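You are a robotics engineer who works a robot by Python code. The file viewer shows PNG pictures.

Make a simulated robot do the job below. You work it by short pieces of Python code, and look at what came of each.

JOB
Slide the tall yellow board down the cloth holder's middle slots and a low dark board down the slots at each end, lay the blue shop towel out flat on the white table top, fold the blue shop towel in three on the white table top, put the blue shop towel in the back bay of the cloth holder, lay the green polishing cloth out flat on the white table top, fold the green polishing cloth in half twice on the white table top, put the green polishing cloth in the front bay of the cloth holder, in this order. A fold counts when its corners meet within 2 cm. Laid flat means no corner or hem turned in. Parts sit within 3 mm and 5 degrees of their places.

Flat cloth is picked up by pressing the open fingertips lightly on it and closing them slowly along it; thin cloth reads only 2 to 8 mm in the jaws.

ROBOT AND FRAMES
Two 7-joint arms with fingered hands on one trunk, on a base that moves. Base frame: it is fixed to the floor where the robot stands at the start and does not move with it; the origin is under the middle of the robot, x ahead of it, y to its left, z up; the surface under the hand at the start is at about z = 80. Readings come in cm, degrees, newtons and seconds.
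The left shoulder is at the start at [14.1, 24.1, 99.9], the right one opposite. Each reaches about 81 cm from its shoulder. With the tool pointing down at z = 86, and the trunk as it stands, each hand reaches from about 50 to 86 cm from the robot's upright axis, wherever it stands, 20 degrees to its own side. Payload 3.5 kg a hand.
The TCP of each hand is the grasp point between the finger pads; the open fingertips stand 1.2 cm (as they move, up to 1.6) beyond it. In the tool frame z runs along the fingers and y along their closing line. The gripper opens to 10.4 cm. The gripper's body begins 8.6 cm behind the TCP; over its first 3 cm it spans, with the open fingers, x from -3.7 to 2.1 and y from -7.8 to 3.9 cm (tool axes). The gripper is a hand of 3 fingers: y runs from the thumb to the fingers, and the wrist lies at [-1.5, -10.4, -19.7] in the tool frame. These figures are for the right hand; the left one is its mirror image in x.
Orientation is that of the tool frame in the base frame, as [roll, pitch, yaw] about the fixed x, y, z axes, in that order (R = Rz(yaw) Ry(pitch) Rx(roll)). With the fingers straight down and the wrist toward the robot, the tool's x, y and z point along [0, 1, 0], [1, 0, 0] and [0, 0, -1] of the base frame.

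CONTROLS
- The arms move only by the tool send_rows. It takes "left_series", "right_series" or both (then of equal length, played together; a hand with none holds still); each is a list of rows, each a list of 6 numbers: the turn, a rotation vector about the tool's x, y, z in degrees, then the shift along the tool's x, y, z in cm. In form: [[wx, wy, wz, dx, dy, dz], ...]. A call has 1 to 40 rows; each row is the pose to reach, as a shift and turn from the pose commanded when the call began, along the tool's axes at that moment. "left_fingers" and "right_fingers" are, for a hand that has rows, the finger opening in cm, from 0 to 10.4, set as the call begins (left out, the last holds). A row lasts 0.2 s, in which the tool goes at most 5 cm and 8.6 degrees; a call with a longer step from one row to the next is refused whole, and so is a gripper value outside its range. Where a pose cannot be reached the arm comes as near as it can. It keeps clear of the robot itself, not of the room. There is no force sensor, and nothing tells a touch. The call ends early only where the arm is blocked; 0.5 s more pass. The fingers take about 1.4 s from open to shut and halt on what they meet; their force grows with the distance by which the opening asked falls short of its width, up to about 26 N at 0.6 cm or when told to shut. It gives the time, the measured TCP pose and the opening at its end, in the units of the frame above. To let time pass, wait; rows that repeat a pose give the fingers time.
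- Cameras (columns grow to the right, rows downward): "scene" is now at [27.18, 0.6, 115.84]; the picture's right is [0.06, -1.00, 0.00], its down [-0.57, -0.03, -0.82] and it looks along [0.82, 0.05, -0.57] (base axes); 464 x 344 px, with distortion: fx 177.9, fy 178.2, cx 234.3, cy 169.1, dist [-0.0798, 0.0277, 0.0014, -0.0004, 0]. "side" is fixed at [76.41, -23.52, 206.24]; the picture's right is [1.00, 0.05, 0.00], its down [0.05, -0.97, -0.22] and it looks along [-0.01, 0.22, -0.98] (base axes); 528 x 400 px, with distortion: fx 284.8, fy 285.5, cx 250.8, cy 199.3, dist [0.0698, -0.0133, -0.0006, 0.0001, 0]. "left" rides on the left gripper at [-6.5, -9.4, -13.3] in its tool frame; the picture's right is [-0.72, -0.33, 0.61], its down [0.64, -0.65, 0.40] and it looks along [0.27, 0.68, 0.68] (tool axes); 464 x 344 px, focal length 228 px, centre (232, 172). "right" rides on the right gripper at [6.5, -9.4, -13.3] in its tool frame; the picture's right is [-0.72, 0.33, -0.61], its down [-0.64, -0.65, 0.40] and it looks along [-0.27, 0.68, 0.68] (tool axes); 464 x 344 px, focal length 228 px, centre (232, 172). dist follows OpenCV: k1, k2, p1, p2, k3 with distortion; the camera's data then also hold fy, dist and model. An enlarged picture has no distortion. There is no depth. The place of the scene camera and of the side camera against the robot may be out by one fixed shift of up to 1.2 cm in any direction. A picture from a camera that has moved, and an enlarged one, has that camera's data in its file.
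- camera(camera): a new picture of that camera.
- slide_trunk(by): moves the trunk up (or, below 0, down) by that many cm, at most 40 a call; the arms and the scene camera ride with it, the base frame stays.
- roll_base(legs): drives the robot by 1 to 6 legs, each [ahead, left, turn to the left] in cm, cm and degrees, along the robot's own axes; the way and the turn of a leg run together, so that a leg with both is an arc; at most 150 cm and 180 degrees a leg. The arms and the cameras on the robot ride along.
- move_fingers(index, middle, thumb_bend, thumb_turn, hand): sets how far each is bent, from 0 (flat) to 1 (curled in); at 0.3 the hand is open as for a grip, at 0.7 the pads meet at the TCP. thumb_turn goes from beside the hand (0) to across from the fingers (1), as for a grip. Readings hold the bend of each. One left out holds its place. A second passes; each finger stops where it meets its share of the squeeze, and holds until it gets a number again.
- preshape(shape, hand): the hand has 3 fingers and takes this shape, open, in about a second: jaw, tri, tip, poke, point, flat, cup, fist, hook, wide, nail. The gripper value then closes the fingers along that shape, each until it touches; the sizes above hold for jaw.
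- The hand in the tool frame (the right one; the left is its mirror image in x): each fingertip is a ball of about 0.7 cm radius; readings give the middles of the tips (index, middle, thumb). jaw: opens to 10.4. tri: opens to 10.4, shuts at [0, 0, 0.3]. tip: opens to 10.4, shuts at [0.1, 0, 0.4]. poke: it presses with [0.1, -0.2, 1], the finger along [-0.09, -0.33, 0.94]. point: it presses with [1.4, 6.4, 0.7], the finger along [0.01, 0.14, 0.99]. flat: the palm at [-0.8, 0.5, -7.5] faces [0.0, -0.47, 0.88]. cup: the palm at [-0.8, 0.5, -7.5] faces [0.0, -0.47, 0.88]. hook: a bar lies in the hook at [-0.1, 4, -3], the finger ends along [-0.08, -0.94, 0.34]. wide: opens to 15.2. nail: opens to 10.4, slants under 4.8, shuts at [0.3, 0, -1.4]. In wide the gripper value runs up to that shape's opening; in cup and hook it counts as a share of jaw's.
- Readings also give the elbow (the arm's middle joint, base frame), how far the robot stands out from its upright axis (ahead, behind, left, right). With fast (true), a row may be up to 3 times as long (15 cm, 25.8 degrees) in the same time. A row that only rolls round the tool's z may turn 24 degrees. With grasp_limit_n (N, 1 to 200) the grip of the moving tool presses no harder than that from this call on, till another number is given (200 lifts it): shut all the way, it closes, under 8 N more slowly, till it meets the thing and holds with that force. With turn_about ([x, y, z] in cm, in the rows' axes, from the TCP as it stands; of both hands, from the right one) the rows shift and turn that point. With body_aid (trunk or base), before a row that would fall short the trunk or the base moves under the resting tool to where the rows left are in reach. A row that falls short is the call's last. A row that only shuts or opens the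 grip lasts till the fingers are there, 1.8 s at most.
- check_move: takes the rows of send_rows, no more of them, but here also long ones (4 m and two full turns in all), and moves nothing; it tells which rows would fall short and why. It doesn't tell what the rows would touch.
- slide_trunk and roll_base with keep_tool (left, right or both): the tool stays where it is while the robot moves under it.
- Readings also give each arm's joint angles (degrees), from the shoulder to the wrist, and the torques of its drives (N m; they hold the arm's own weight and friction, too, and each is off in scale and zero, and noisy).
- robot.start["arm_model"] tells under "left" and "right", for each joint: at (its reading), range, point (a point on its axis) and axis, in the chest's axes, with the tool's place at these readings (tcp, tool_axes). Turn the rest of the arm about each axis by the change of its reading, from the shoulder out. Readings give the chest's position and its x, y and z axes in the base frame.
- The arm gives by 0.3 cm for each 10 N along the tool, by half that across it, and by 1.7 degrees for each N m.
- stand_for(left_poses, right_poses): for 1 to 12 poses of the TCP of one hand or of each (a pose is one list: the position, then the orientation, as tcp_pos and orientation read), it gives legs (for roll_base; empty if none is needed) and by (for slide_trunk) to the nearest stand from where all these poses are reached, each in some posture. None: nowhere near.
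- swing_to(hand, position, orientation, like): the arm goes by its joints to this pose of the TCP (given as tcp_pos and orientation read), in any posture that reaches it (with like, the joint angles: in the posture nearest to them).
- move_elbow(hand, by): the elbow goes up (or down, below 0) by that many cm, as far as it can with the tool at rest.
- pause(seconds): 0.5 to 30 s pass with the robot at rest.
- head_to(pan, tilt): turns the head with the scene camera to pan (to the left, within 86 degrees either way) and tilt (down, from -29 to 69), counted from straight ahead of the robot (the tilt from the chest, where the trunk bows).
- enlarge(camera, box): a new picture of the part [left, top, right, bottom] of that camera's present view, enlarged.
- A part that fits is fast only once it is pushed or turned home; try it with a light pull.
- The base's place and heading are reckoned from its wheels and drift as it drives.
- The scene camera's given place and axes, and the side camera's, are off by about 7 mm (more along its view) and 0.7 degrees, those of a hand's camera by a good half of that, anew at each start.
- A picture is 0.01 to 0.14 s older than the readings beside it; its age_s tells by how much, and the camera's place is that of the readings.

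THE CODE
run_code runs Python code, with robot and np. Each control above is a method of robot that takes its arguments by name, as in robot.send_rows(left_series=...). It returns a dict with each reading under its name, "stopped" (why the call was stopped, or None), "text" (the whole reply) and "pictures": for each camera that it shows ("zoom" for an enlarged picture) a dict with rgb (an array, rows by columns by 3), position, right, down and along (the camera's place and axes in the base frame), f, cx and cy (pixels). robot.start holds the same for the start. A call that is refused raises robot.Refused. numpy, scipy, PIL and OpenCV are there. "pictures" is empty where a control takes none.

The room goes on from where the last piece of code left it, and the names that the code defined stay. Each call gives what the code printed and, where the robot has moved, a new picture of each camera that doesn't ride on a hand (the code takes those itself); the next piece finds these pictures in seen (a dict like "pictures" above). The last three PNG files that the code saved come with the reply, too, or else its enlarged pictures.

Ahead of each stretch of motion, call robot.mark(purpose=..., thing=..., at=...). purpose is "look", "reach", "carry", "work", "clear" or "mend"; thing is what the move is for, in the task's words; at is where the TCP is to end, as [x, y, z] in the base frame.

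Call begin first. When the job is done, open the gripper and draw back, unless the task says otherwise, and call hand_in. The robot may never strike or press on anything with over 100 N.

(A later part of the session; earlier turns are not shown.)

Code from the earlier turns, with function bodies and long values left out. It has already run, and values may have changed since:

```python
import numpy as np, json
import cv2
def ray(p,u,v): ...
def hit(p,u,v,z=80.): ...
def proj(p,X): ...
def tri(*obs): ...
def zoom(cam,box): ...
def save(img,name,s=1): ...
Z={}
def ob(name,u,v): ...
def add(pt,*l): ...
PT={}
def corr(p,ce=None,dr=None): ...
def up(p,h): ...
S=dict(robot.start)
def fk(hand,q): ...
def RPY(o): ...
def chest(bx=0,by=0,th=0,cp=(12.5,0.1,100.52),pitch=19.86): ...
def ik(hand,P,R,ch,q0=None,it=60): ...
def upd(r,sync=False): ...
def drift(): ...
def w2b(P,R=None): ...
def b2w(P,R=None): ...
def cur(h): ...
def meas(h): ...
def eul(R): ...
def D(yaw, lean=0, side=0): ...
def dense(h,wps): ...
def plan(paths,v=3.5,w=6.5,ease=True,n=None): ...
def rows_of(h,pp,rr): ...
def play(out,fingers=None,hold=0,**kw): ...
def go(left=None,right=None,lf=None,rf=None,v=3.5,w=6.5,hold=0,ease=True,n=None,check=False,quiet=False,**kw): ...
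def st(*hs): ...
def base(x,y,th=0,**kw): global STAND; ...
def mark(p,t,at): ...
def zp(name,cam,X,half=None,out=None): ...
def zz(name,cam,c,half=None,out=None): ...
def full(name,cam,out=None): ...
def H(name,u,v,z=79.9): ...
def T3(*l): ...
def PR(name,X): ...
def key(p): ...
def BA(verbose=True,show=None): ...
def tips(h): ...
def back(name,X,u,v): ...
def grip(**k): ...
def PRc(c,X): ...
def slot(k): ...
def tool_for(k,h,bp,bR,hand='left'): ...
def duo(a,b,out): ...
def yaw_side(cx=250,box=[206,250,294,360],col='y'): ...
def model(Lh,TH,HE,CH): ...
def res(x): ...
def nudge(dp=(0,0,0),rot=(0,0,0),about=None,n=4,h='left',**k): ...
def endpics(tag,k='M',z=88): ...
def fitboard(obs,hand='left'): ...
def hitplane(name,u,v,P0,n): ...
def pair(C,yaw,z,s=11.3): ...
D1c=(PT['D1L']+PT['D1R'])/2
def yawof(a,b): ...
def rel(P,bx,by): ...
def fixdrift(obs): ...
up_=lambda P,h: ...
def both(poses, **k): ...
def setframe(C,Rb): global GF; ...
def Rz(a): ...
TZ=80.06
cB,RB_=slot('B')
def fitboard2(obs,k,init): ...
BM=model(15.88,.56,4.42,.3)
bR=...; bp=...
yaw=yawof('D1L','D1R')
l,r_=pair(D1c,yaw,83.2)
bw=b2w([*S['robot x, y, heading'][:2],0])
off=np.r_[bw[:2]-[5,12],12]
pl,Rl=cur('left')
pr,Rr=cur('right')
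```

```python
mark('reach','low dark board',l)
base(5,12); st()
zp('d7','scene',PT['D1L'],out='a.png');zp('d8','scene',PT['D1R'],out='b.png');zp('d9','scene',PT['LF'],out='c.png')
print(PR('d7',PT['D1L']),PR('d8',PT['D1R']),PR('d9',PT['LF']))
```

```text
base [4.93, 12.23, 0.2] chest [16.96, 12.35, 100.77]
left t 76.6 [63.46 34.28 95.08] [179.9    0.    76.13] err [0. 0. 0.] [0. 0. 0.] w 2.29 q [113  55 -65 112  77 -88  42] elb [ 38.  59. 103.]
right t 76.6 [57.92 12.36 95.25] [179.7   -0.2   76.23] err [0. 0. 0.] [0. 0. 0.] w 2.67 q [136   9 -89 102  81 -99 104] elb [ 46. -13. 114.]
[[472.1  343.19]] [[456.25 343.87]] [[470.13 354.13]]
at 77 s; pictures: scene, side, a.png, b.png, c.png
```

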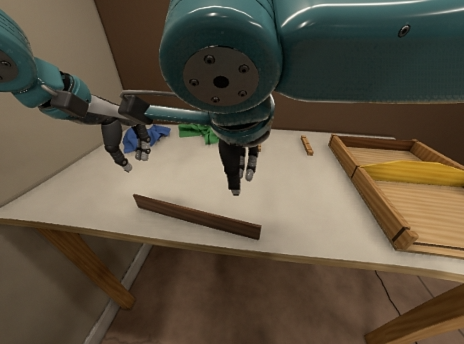

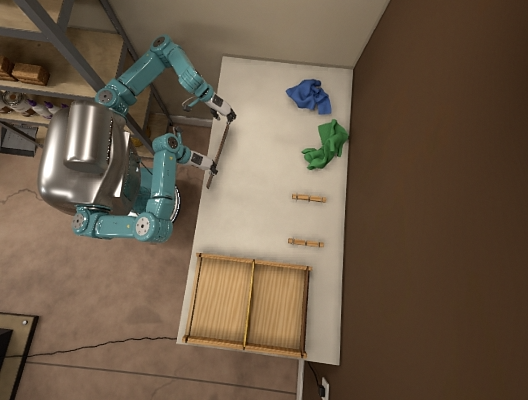

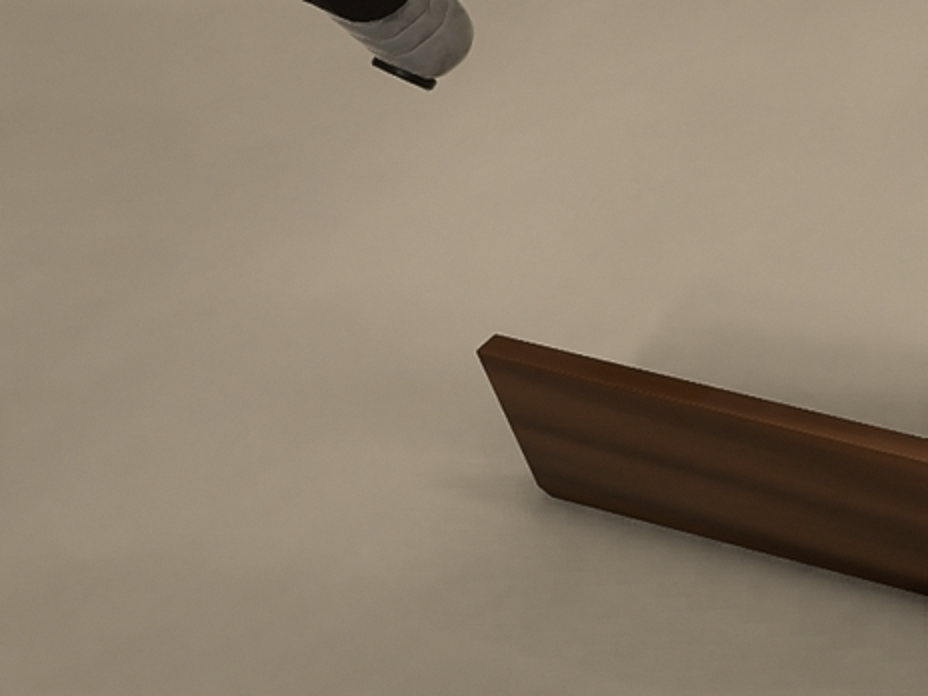

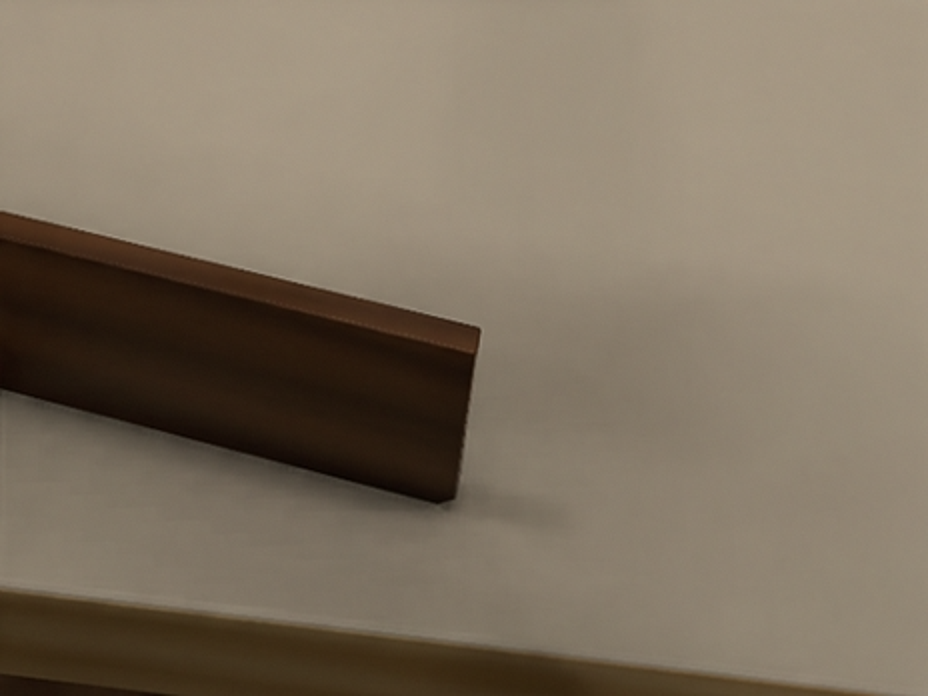

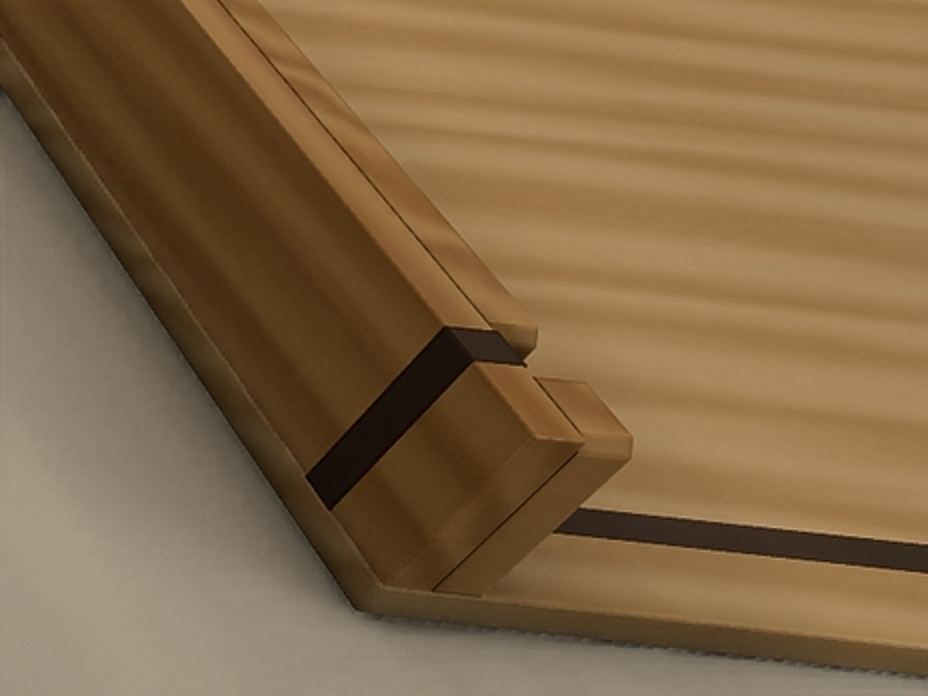

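```python
fixdrift([('D1L','d7',486.5,343),('D1R','d8',478,341),('LF','d9',486,346)])
yaw=yawof('D1L','D1R'); l,r_=pair(D1c,yaw,83.2)
go(left=[(up_(l,5),D(yaw)),(l,D(yaw))],right=[(up_(r_,5),D(yaw)),(r_,D(yaw))],v=2.5)
grip(left=0,right=0,lim=8)
C0=np.r_[D1c[:2],TZ]; setframe(C0,Rz(yaw-90))
cF,RF_=slot('F'); mark('carry','low dark board',cF+[0.8,11.3,6])
bw=b2w([*S['robot x, y, heading'][:2],0])
Ct=np.r_[cF[:2]-[-2,-38]+bw[:2],88.0]
both([(C0+[0,0,3],Rz(yaw-90)),(C0*.5+Ct*.5+[0,0,3],Rz(-8)),(Ct,RF_)],v=3)
full('l10','left',out='a.png')
```

```text
drift [ 0.3  -0.62 -0.34] [ 1.1  1.2 -0.1 -0.1 -0.9  0.7 -0.1  0.4 -0.2]
left t 78.6 [62.61 34.76 83.29] [179.9   -0.1   76.56] err [-0.38 -0.09  0.09] [ 0.07 -0.12  0.05] w 2.29 q [ 98  60 -70 120  63 -75  47] elb [36. 61. 98.]
right t 78.6 [57.68 13.   83.05] [-179.8    -0.2    76.56] err [-0.03  0.13 -0.15] [0.24 0.15 0.05] w 2.67 q [125   8 -99 109  68 -93 114] elb [ 48. -13. 108.]
grip {'left': (0.37, [[-0.61, 0.7, 0.37], [1.1, 0.85, 0.4], [-0.02, -0.9, 0.23]]), 'right': (0.29, [[0.56, 0.67, 0.3], [-1.06, 0.69, 0.4], [0.07, -0.98, 0.31]])}
left t 82.3 [63.31 23.99 91.25] [180.     0.    85.66] err [-0.19 -0.14  0.11] [ 0.    0.   -0.32] w 0.42 q [112  36 -71 113  64 -95  68] elb [ 45.  52. 102.]
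right t 82.3 [61.83  1.6  90.95] [-179.8    -0.2    85.66] err [-0.08  0.01 -0.19] [ 0.21  0.18 -0.31] w 0.25 q [132  33 -94 114  73 -86  86] elb [ 44. -26. 110.]
at 82 s; pictures: scene, side, a.png
```

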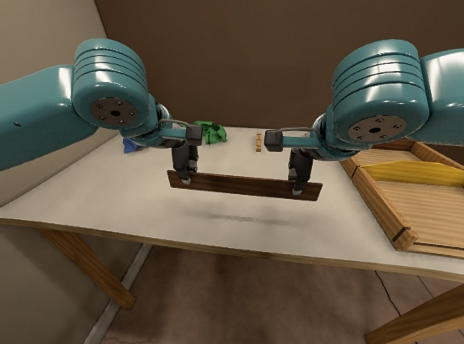

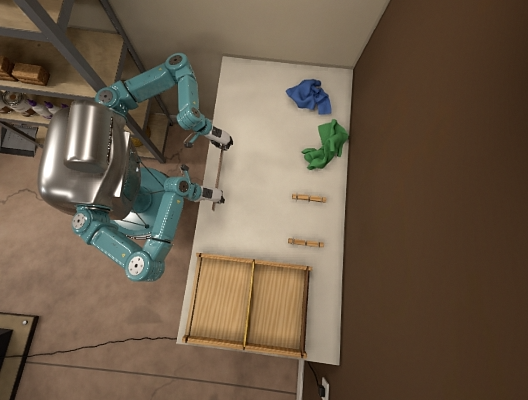

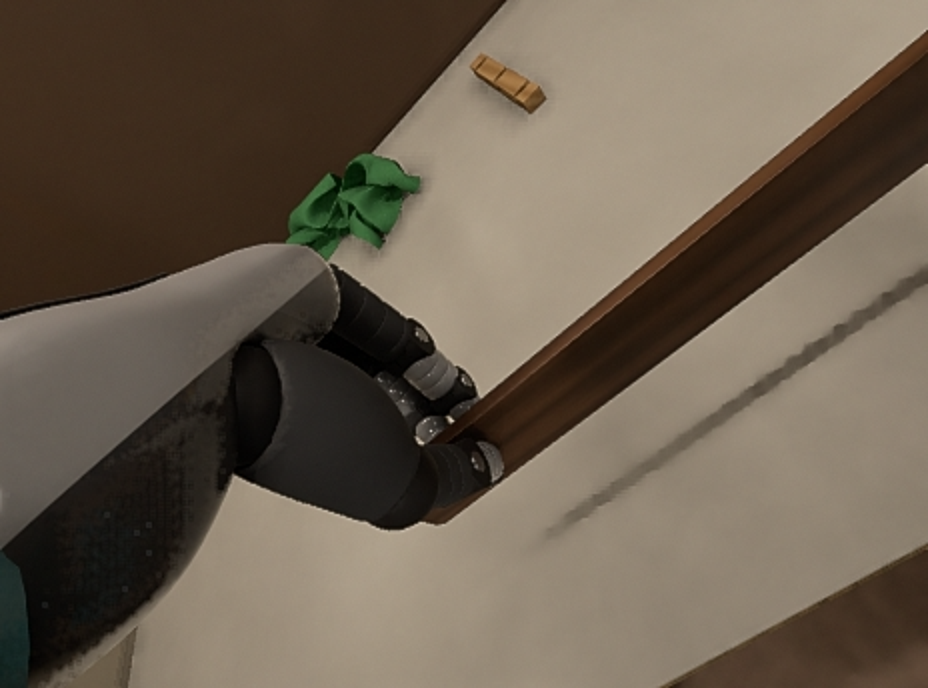

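```python
base(-2,-38); st()
zp('cL16','scene',PT['LF']+[0,0,2.5],half=44,out='a.png');zp('cR16','scene',PT['RF']+[0,0,2.5],half=44,out='b.png');zp('s12','side',[55.4,-37,88],half=66,out='c.png')
print(PR('cL16',PT['LF']),PR('cR16',PT['RF']),PR('cL16',PT['LM']),PR('cR16',PT['RM']))
```

```text
base [-3.04, -36.99, -0.5] chest [9.3, -36.99, 100.83]
left t 85.6 [ 55.64 -25.72  91.31] [180.     0.2   85.26] err [0. 0. 0.] [0. 0. 0.] w 0.48 q [112  36 -71 113  64 -95  68] elb [ 38.   3. 102.]
right t 85.6 [ 53.9  -48.13  91.07] [179.9    0.2   85.26] err [0. 0. 0.] [0. 0. 0.] w 0.23 q [132  33 -94 114  73 -87  86] elb [ 36. -75. 110.]
[[499.5  430.63]] [[424.81 423.89]] [[764.65 -22.4 ]] [[249.69 -81.32]]
at 86 s; pictures: scene, side, a.png, b.png, c.png
```

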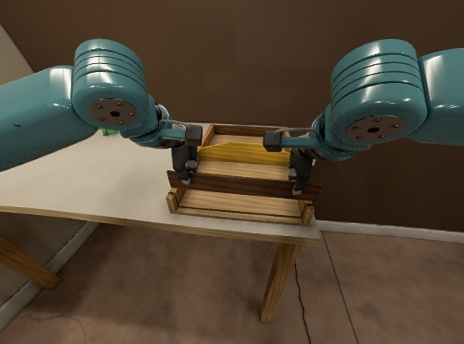

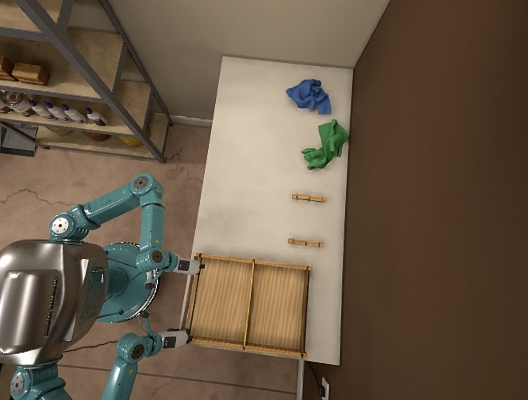

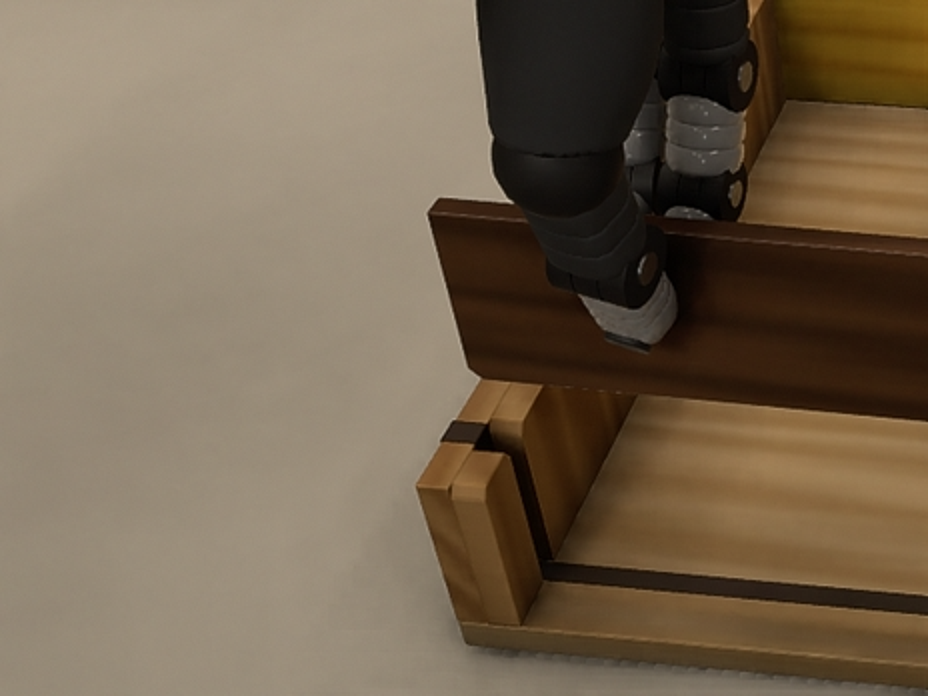

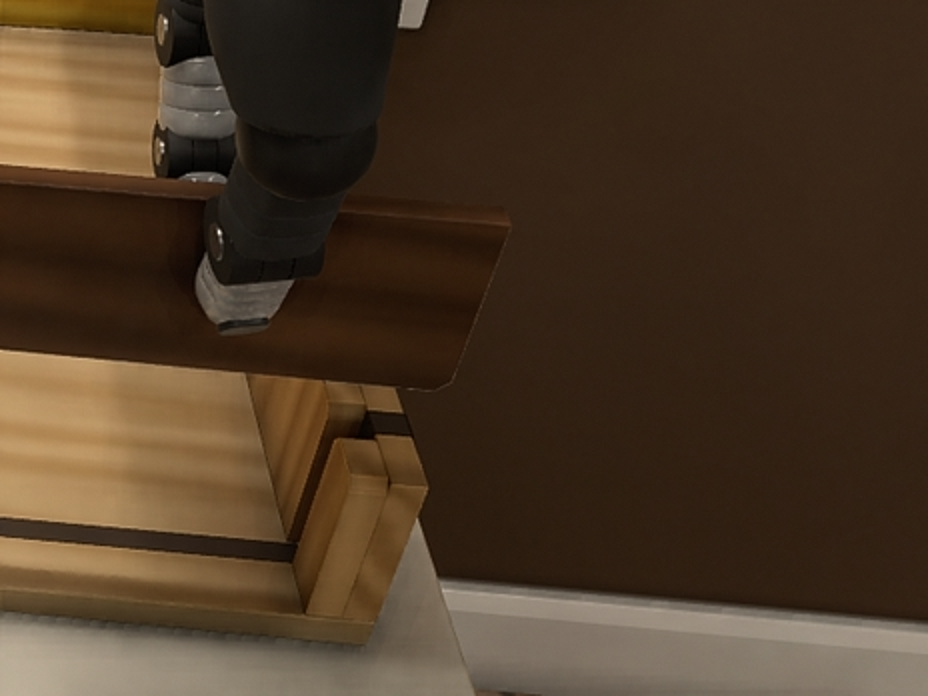

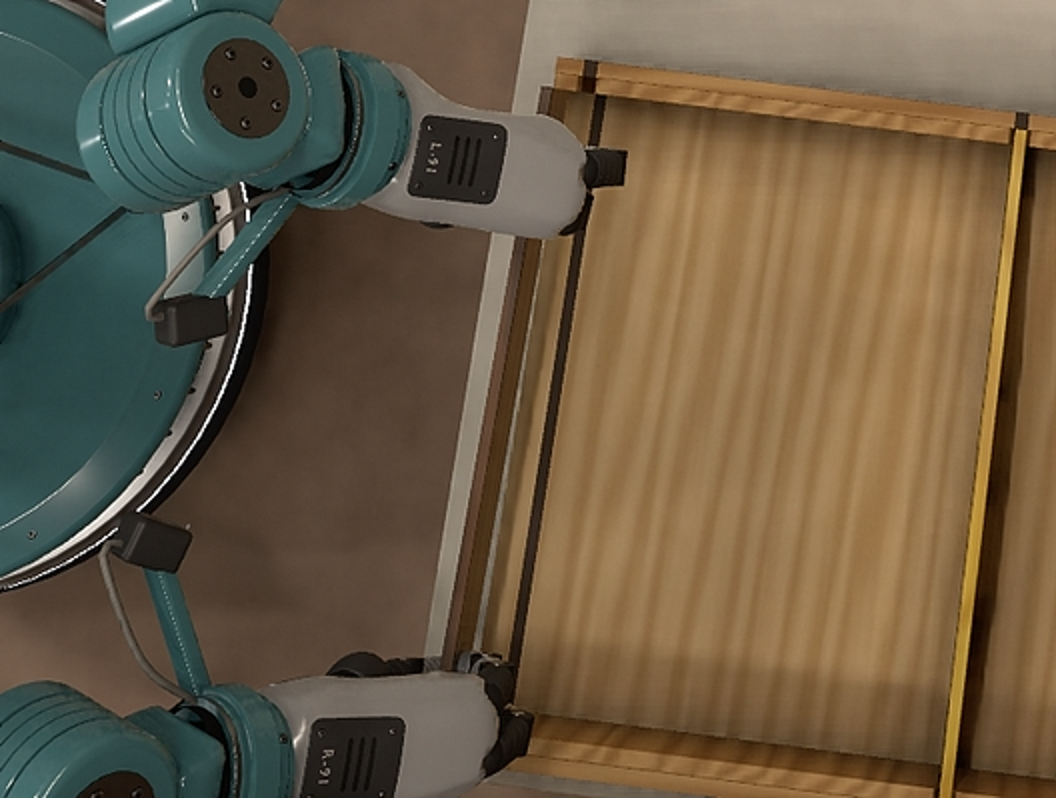

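```python
fixdrift([('LF','cL16',466,432),('RF','cR16',389,424)])
bp,bR=fitboard2([('TLn','cL16',428,215),('TLf','cL16',438,199),('BLu','cL16',468,367),('BLl','cL16',482,378),('TRn','cR16',511,227),('TRf','cR16',506,209),('BRu','cR16',451,381),('BRl','cR16',435,390),('TLn','s12',542,86),('tn','s12',516,240),('tn','s12',443,655),('bf','s12',541,240),('bf','s12',472,650)],'F',cF+[0,0,2.5])
print('hands in board frame',[bR.T@(meas(h)[0]-bp) for h in('left','right')])
setframe(bp,RPY(eul(bR)*[1,.6,1])); mark('carry','low dark board',cF+[.8,11.3,3.5])
both([(cF+[0,0,1.3],RF_),(cF+[0,0,.5],RF_)],v=1.2)
zp('cL17','scene',PT['LF']+[0,0,1.5],out='a.png');zp('cR17','scene',PT['RF']+[0,0,1.5],out='b.png');zp('s13','side',[55.4,-35,86],half=52,out='c.png')
```

```text
drift [ 0.39 -1.41 -0.41] [-0.6 -0.4  0.5 -0.2  0.1 -0.8 -0.1]
board [ 54.32 -37.71  88.15   0.19   0.29  -4.94] res [ 0.  -1.1  2.  -0.6  0.5  0.2  2.3  0.9  0.3 -0.5 -2.8 -1.   0.7  0.3 -2.5  0.3 -2.4  0.3 -3.2 -2.8  0.2 -1.4  0. ]
bottom ends in slot frame [-0.81 15.21  2.73] [ -1.31 -16.55   2.63]
hands in board frame [array([ 0.4 , 11.3 ,  3.13]), array([  0.58, -11.18,   2.96])]
left t 86.7 [ 56.53 -25.84  89.  ] [180.     0.1   85.99] err [-0.09  0.04 -0.1 ] [ 0.3   0.15 -0.11] w 0.48 q [109  38 -73 113  61 -93  67] elb [ 37.   3. 101.]
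right t 86.7 [ 55.07 -48.26  88.88] [180.     0.3   85.79] err [-0.15  0.05 -0.05] [ 0.1   0.26 -0.31] w 0.13 q [129  32 -96 112  70 -84  86] elb [ 37. -74. 109.]
at 87 s; pictures: scene, side, a.png, b.png, c.png
```

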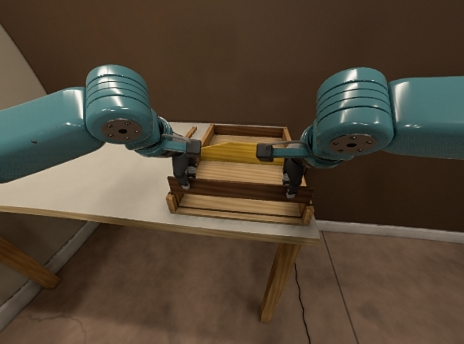

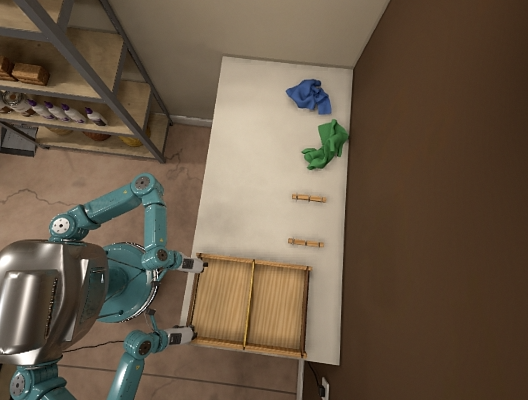

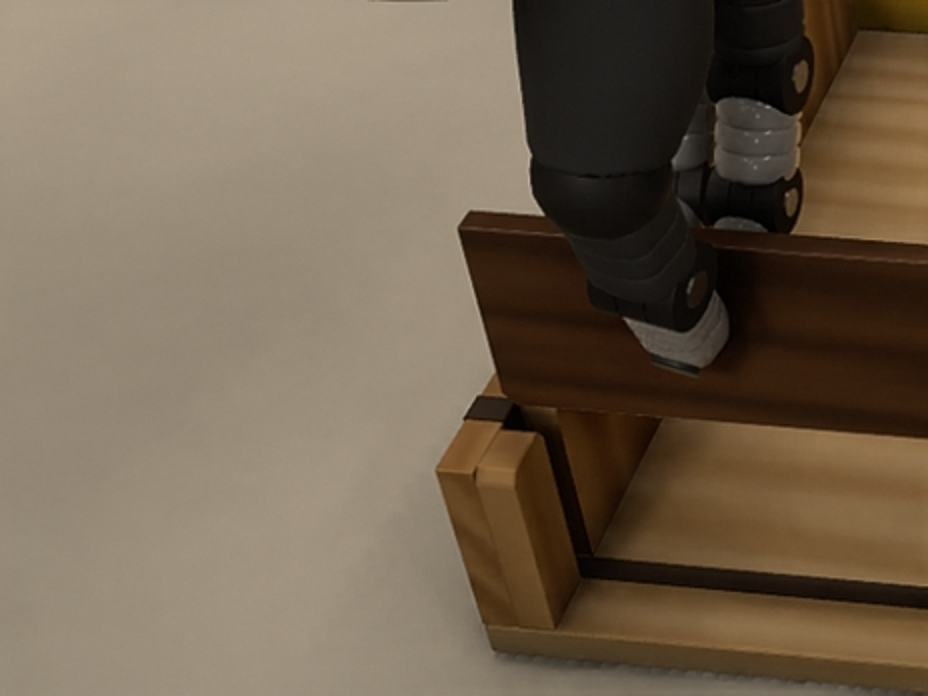

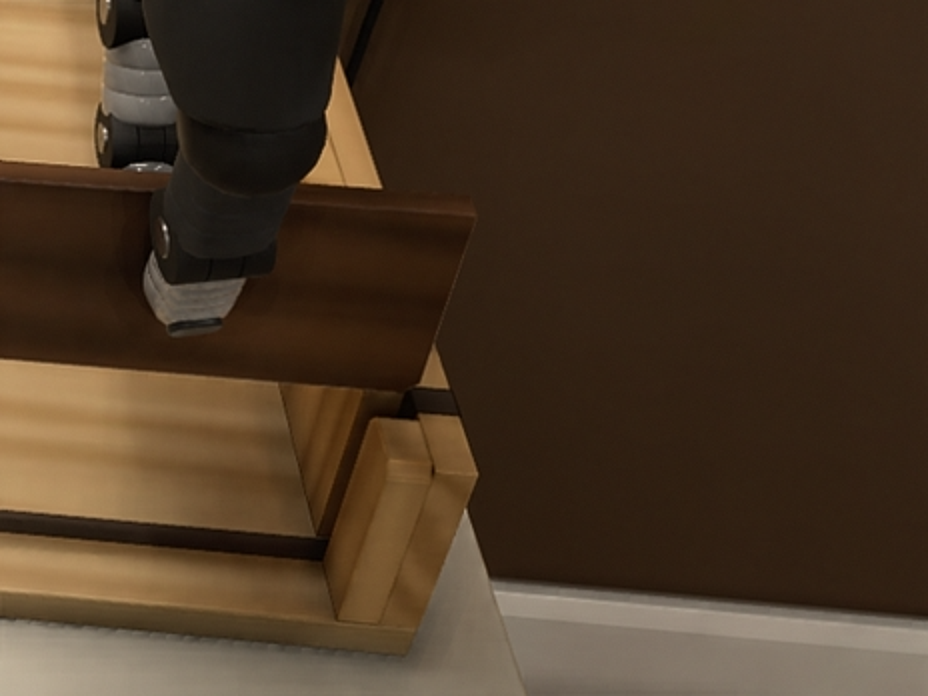

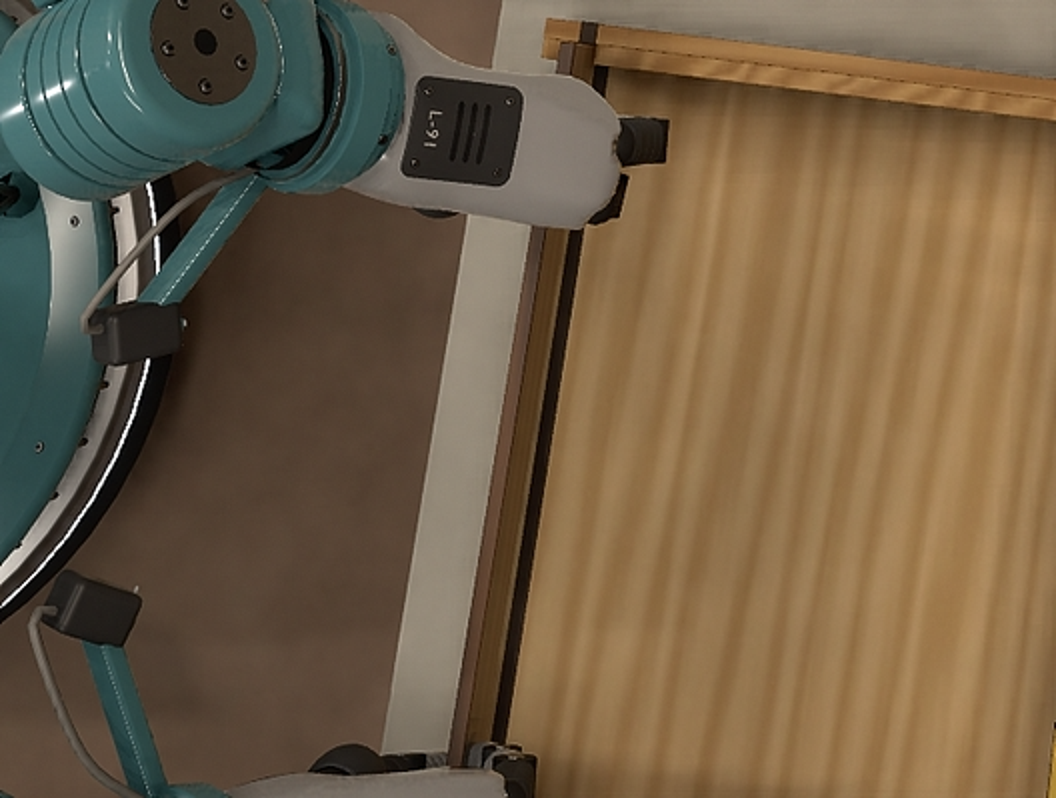

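```python
print(PR('cL17',PT['LF']),PR('cR17',PT['RF']))
bp,bR=fitboard2([('TLn','cL17',458,230),('TLf','cL17',469,211),('BLu','cL17',502,391),('BLl','cL17',517,403),('TRn','cR17',476,217),('TRf','cR17',471,198),('BRu','cR17',418,383),('BRl','cR17',402,392),('TLn','s13',560,41),('tn','s13',531,228),('tn','s13',449,750),('bf','s13',569,232),('bf','s13',492,740)],'F',cF+[0,0,.5])
if np.linalg.norm((bp-cF)[:2])<.4:
    setframe(bp,RPY(eul(bR)*[1,.5,1])); mark('carry','low dark board',cF+[.8,11.3,-1.5])
    both([(cF+[0,0,.25],RF_),(cF+[0,0,-1.8],RF_)],n=8)
zp('cL18','scene',PT['LF'],out='a.png');zp('cR18','scene',PT['RF'],out='b.png')
```

```text
[[491.95 407.49]] [[434.19 400.54]]
board [ 55.45 -37.12  85.91   0.13  -0.1   -3.92] res [ 1.2 -0.9  2.5  0.3  1.4 -0.5  3.7 -0.2 -0.2  1.4 -3.2 -0.2 -0.2 -2.1 -4.3 -1.4 -1.9  0.4 -1.8 -0.8 -5.6 -6.  -0. ]
bottom ends in slot frame [ 0.   15.88  0.47] [  0.06 -15.88   0.4 ]
left t 89.6 [ 56.44 -25.93  86.84] [-180.      0.1    86.09] err [-0.18 -0.06  0.01] [0.43 0.09 0.09] w 0.35 q [107  38 -74 114  59 -91  68] elb [37.  3. 99.]
right t 89.6 [ 54.81 -48.41  86.73] [179.9    0.7   85.79] err [-0.36 -0.11  0.01] [-0.17  0.13 -0.21] w 0.14 q [126  31 -97 114  67 -84  88] elb [ 37. -74. 108.]
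at 90 s; pictures: scene, side, a.png, b.png
```

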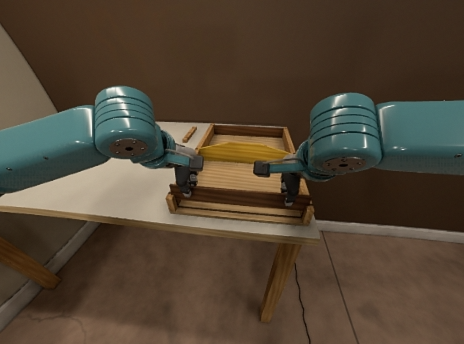

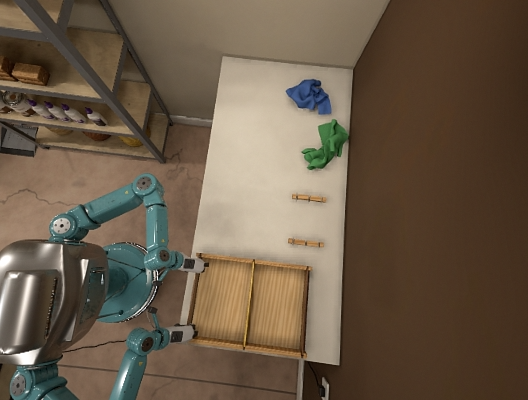

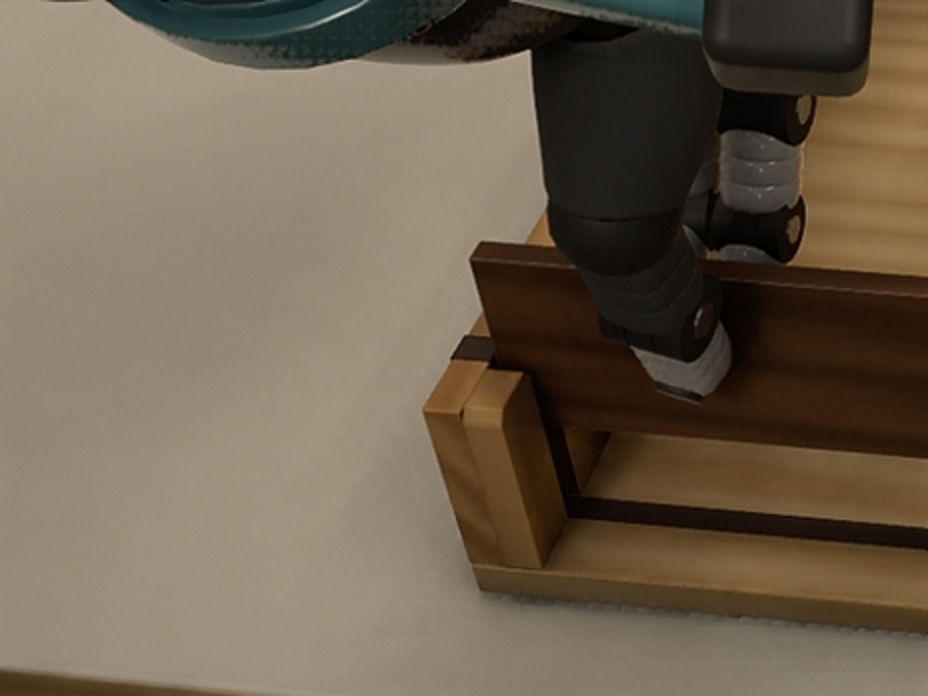

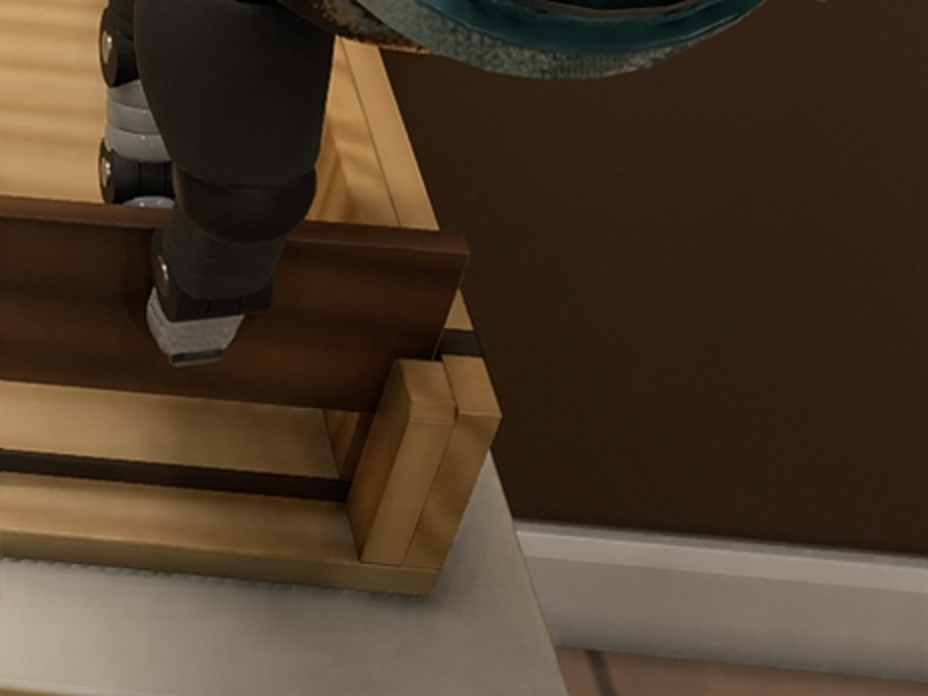

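```python
both([(cF+[0,0,-4.6],RF_)],n=6)
grip(left=2.8,right=2.8)
pl,Rl=cur('left');pr,Rr=cur('right')
mark('clear','low dark board',[59,-18,99])
go(left=[(up_(pl,5),Rl),([59,-18,99],D(90))],right=[(up_(pr,5),Rr),([55,-60,99],D(90))])
zp('cL19','scene',PT['LF'],out='a.png');zp('cR19','scene',PT['RF'],out='b.png');zp('s14','side',[77,-38,85],half=80,out='c.png')
```

```text
left t 91.3 [ 56.54 -25.88  84.12] [179.9    0.5   85.89] err [-0.08 -0.01  0.09] [ 0.02  0.02 -0.11] w 0.35 q [103  39 -75 115  55 -89  69] elb [37.  4. 98.]
right t 91.3 [ 55.03 -48.2   83.94] [179.9    0.6   85.89] err [-0.14  0.1   0.02] [-0.07  0.13 -0.11] w 0.13 q [ 124   31 -100  114   63  -82   90] elb [ 37. -74. 107.]
grip {'left': (2.7, [[-0.63, 2.12, 0.35], [1.12, 2.01, 0.32], [0.06, -2.06, 0.29]]), 'right': (2.73, [[0.58, 1.93, 0.4], [-1.13, 2.2, 0.43], [-0.03, -2.23, 0.3]])}
left t 94.7 [ 58.87 -18.05  99.03] [180.     0.1   89.79] err [-0.13 -0.05  0.03] [-0.1   0.   -0.21] w 2.73 q [119  42 -65 101  71 -99  53] elb [ 35.   5. 105.]
right t 94.7 [ 54.83 -59.83  98.95] [180.     0.    90.09] err [-0.17  0.17 -0.05] [-0.   -0.    0.09] w 2.75 q [138  50 -88 110  83 -86  59] elb [ 30. -83. 110.]
at 95 s; pictures: scene, side, a.png, b.png, c.png
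```

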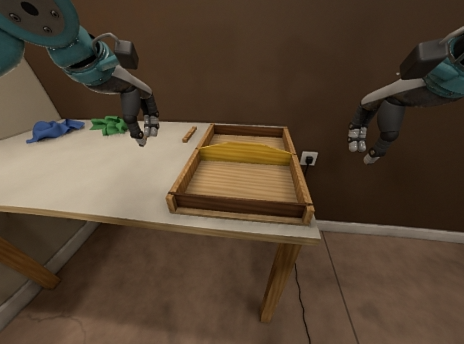

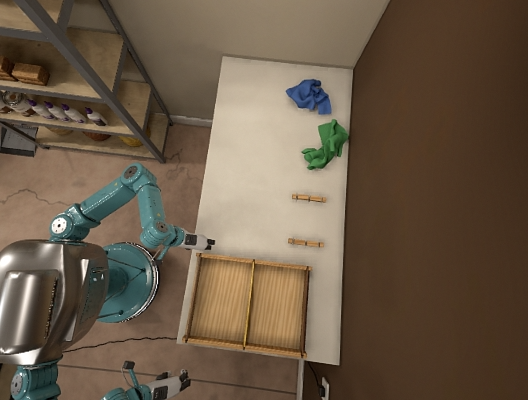

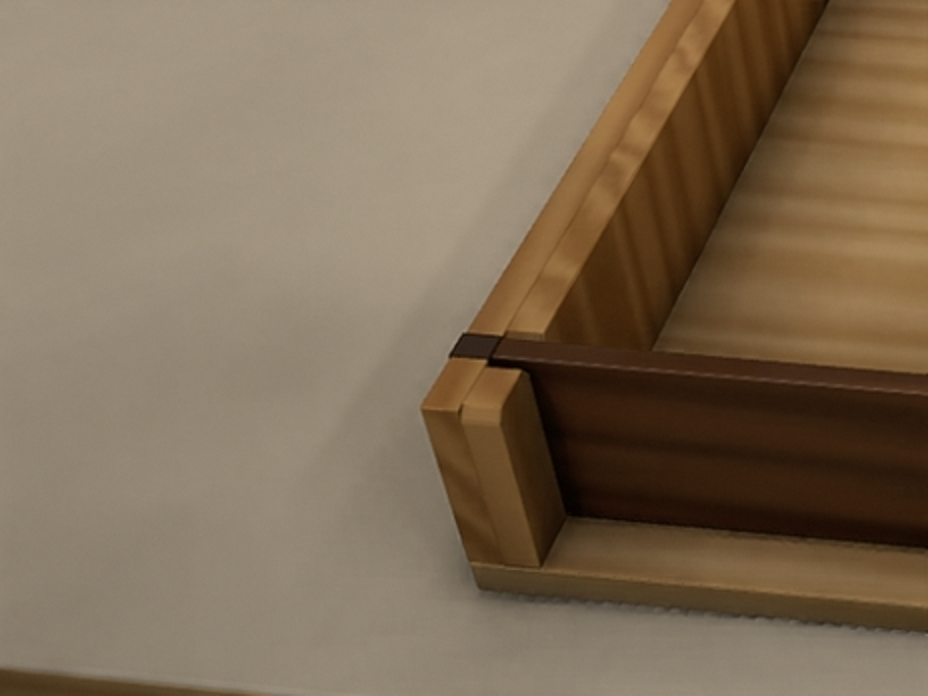

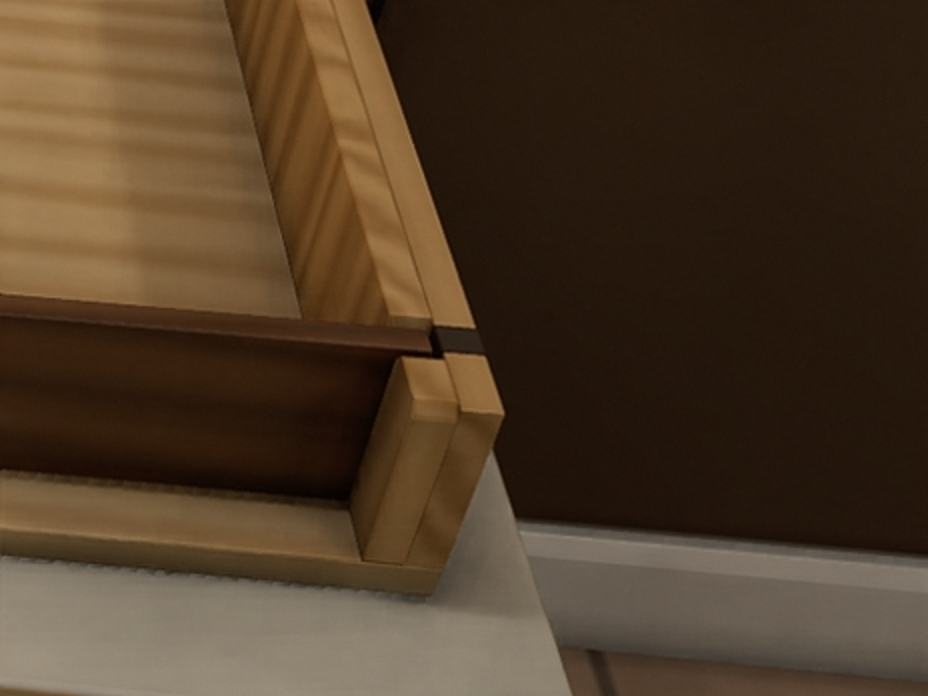

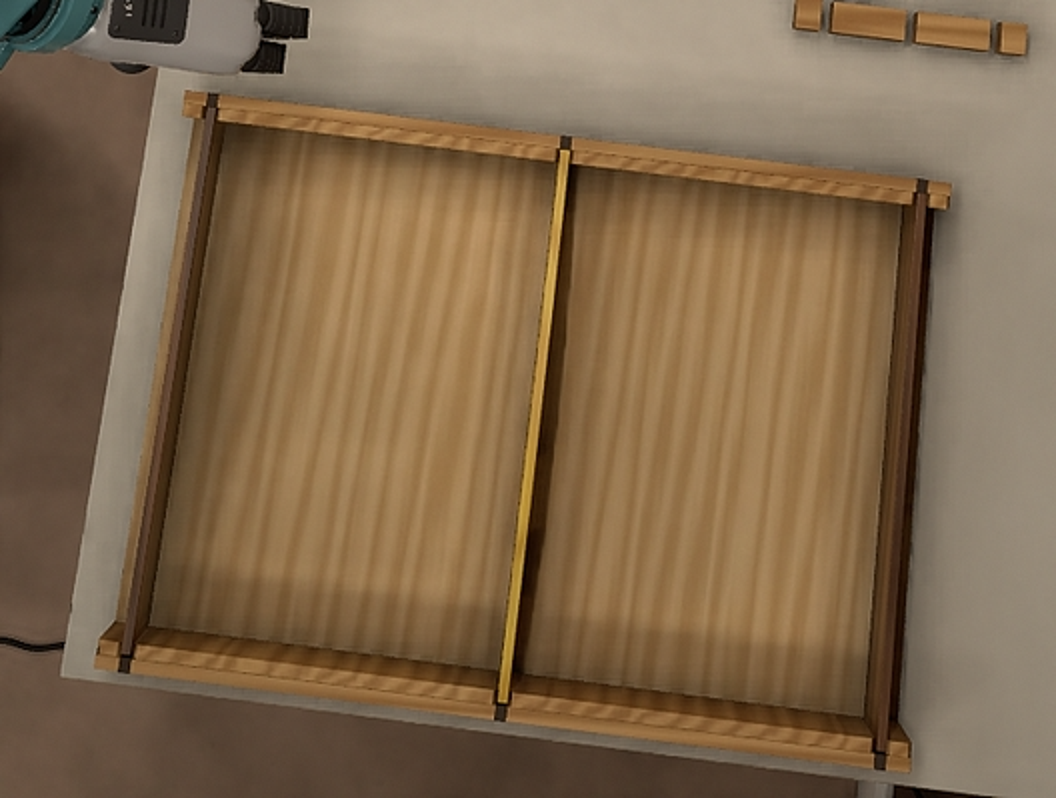

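```python
mark('reach','blue shop towel',[87,56,84])
base(22,13); st()
zp('b1','scene',[99,54,82],half=40,out='a.png');zp('b2','left',[99,54,82],half=50,out='b.png');zp('k1','scene',[99,-3,81],half=48,out='c.png')
print(PR('k1',PT['K1']),PR('k1',PT['K2']))
```

```text
base [20.87, 14.45, 0.7] chest [33.23, 14.47, 100.73]
left t 98.2 [82.66 34.39 98.97] [180.     0.    91.09] err [0. 0. 0.] [0. 0. 0.] w 2.73 q [119  43 -65 101  71 -99  54] elb [ 58.  57. 105.]
right t 98.2 [79.57 -7.71 98.8 ] [180.     0.    91.29] err [0. 0. 0.] [0. 0. 0.] w 2.75 q [138  50 -88 110  83 -86  59] elb [ 55. -31. 110.]
[[149.44 425.61]] [[208.45 430.15]]
at 98 s; pictures: scene, side, a.png, b.png, c.png
```

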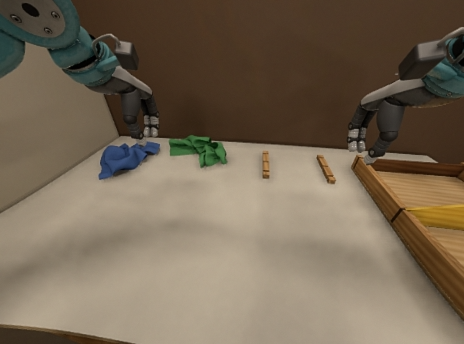

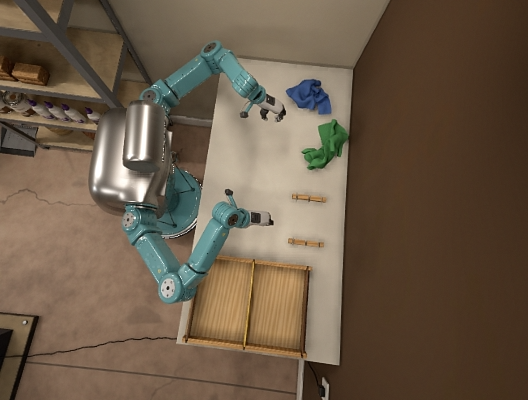

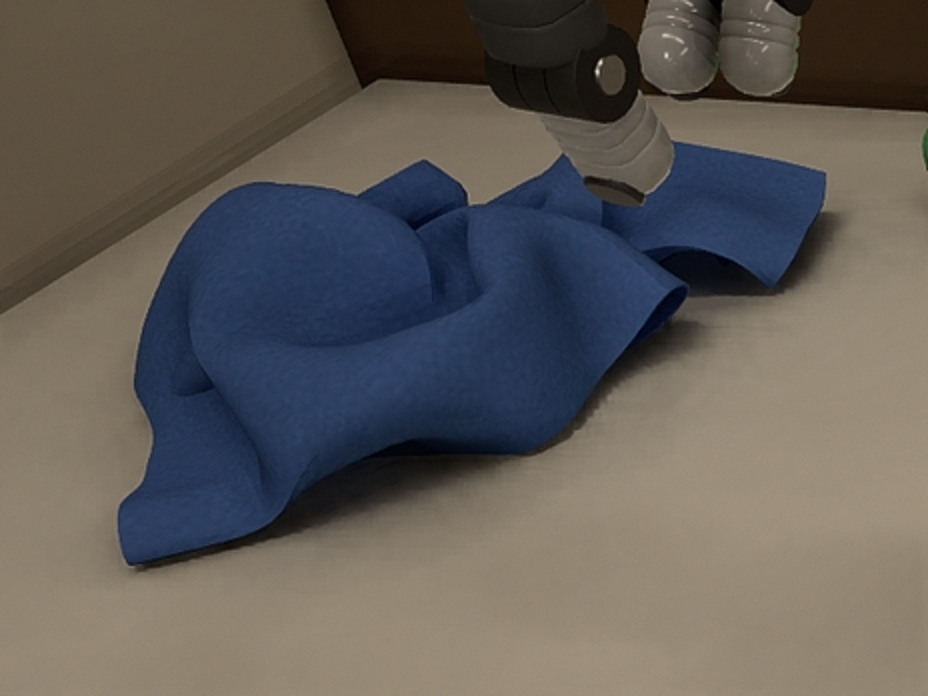

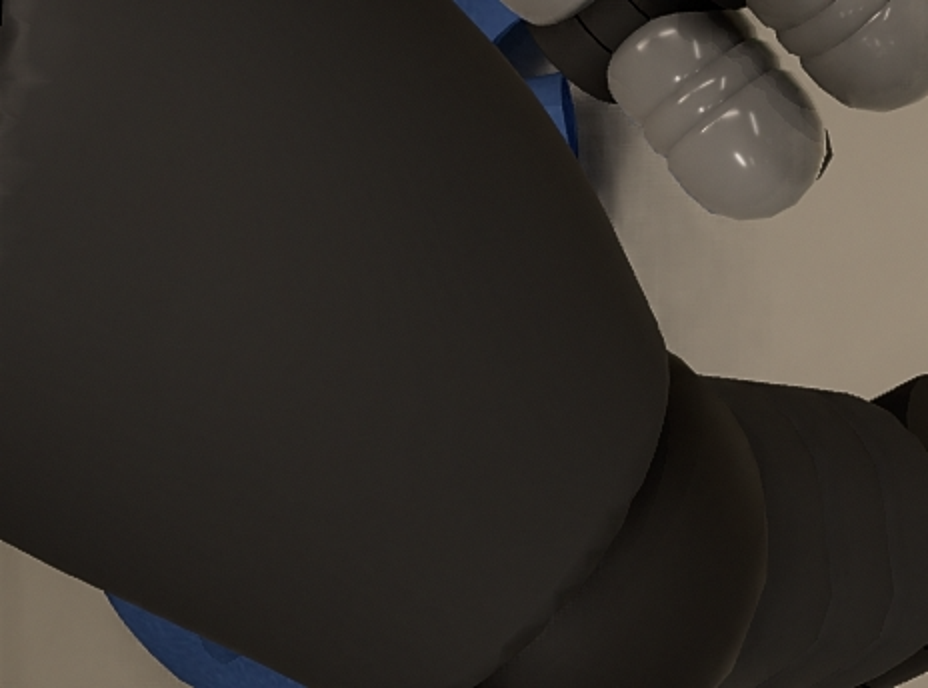

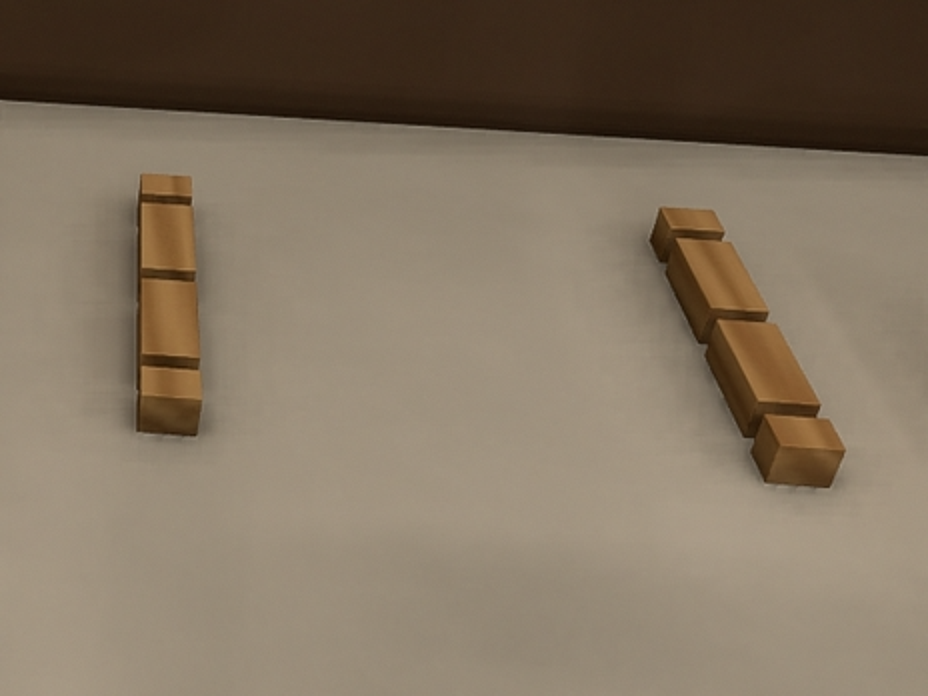

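```python
def bright(p,out,s=2,g=.6,crop=None):
    im=(p['rgb'] if isinstance(p,dict) else p).astype(np.float32)/255
    im=cv2.resize(np.clip(im,0,1)**g,None,fx=s,fy=s,interpolation=cv2.INTER_CUBIC)
    im=im+.8*(im-cv2.GaussianBlur(im,(0,0),3*s))
    if crop: im=im[crop[1]:crop[3],crop[0]:crop[2]]
    save(np.clip(im*255,0,255),out)
zp('k2','scene',PT['LM'],out='c.png')
p=zp('b3','side',[99,55,82]); bright(p,'a.png',s=4,crop=(380,250,1700,1350))
bright(Z['d4'],'b.png',s=5,crop=(0,0,900,400))
print(PR('k2',PT['LM']))
```

```text
[[470.76 350.  ]]
at 98 s; pictures: c.png, a.png, b.png
```

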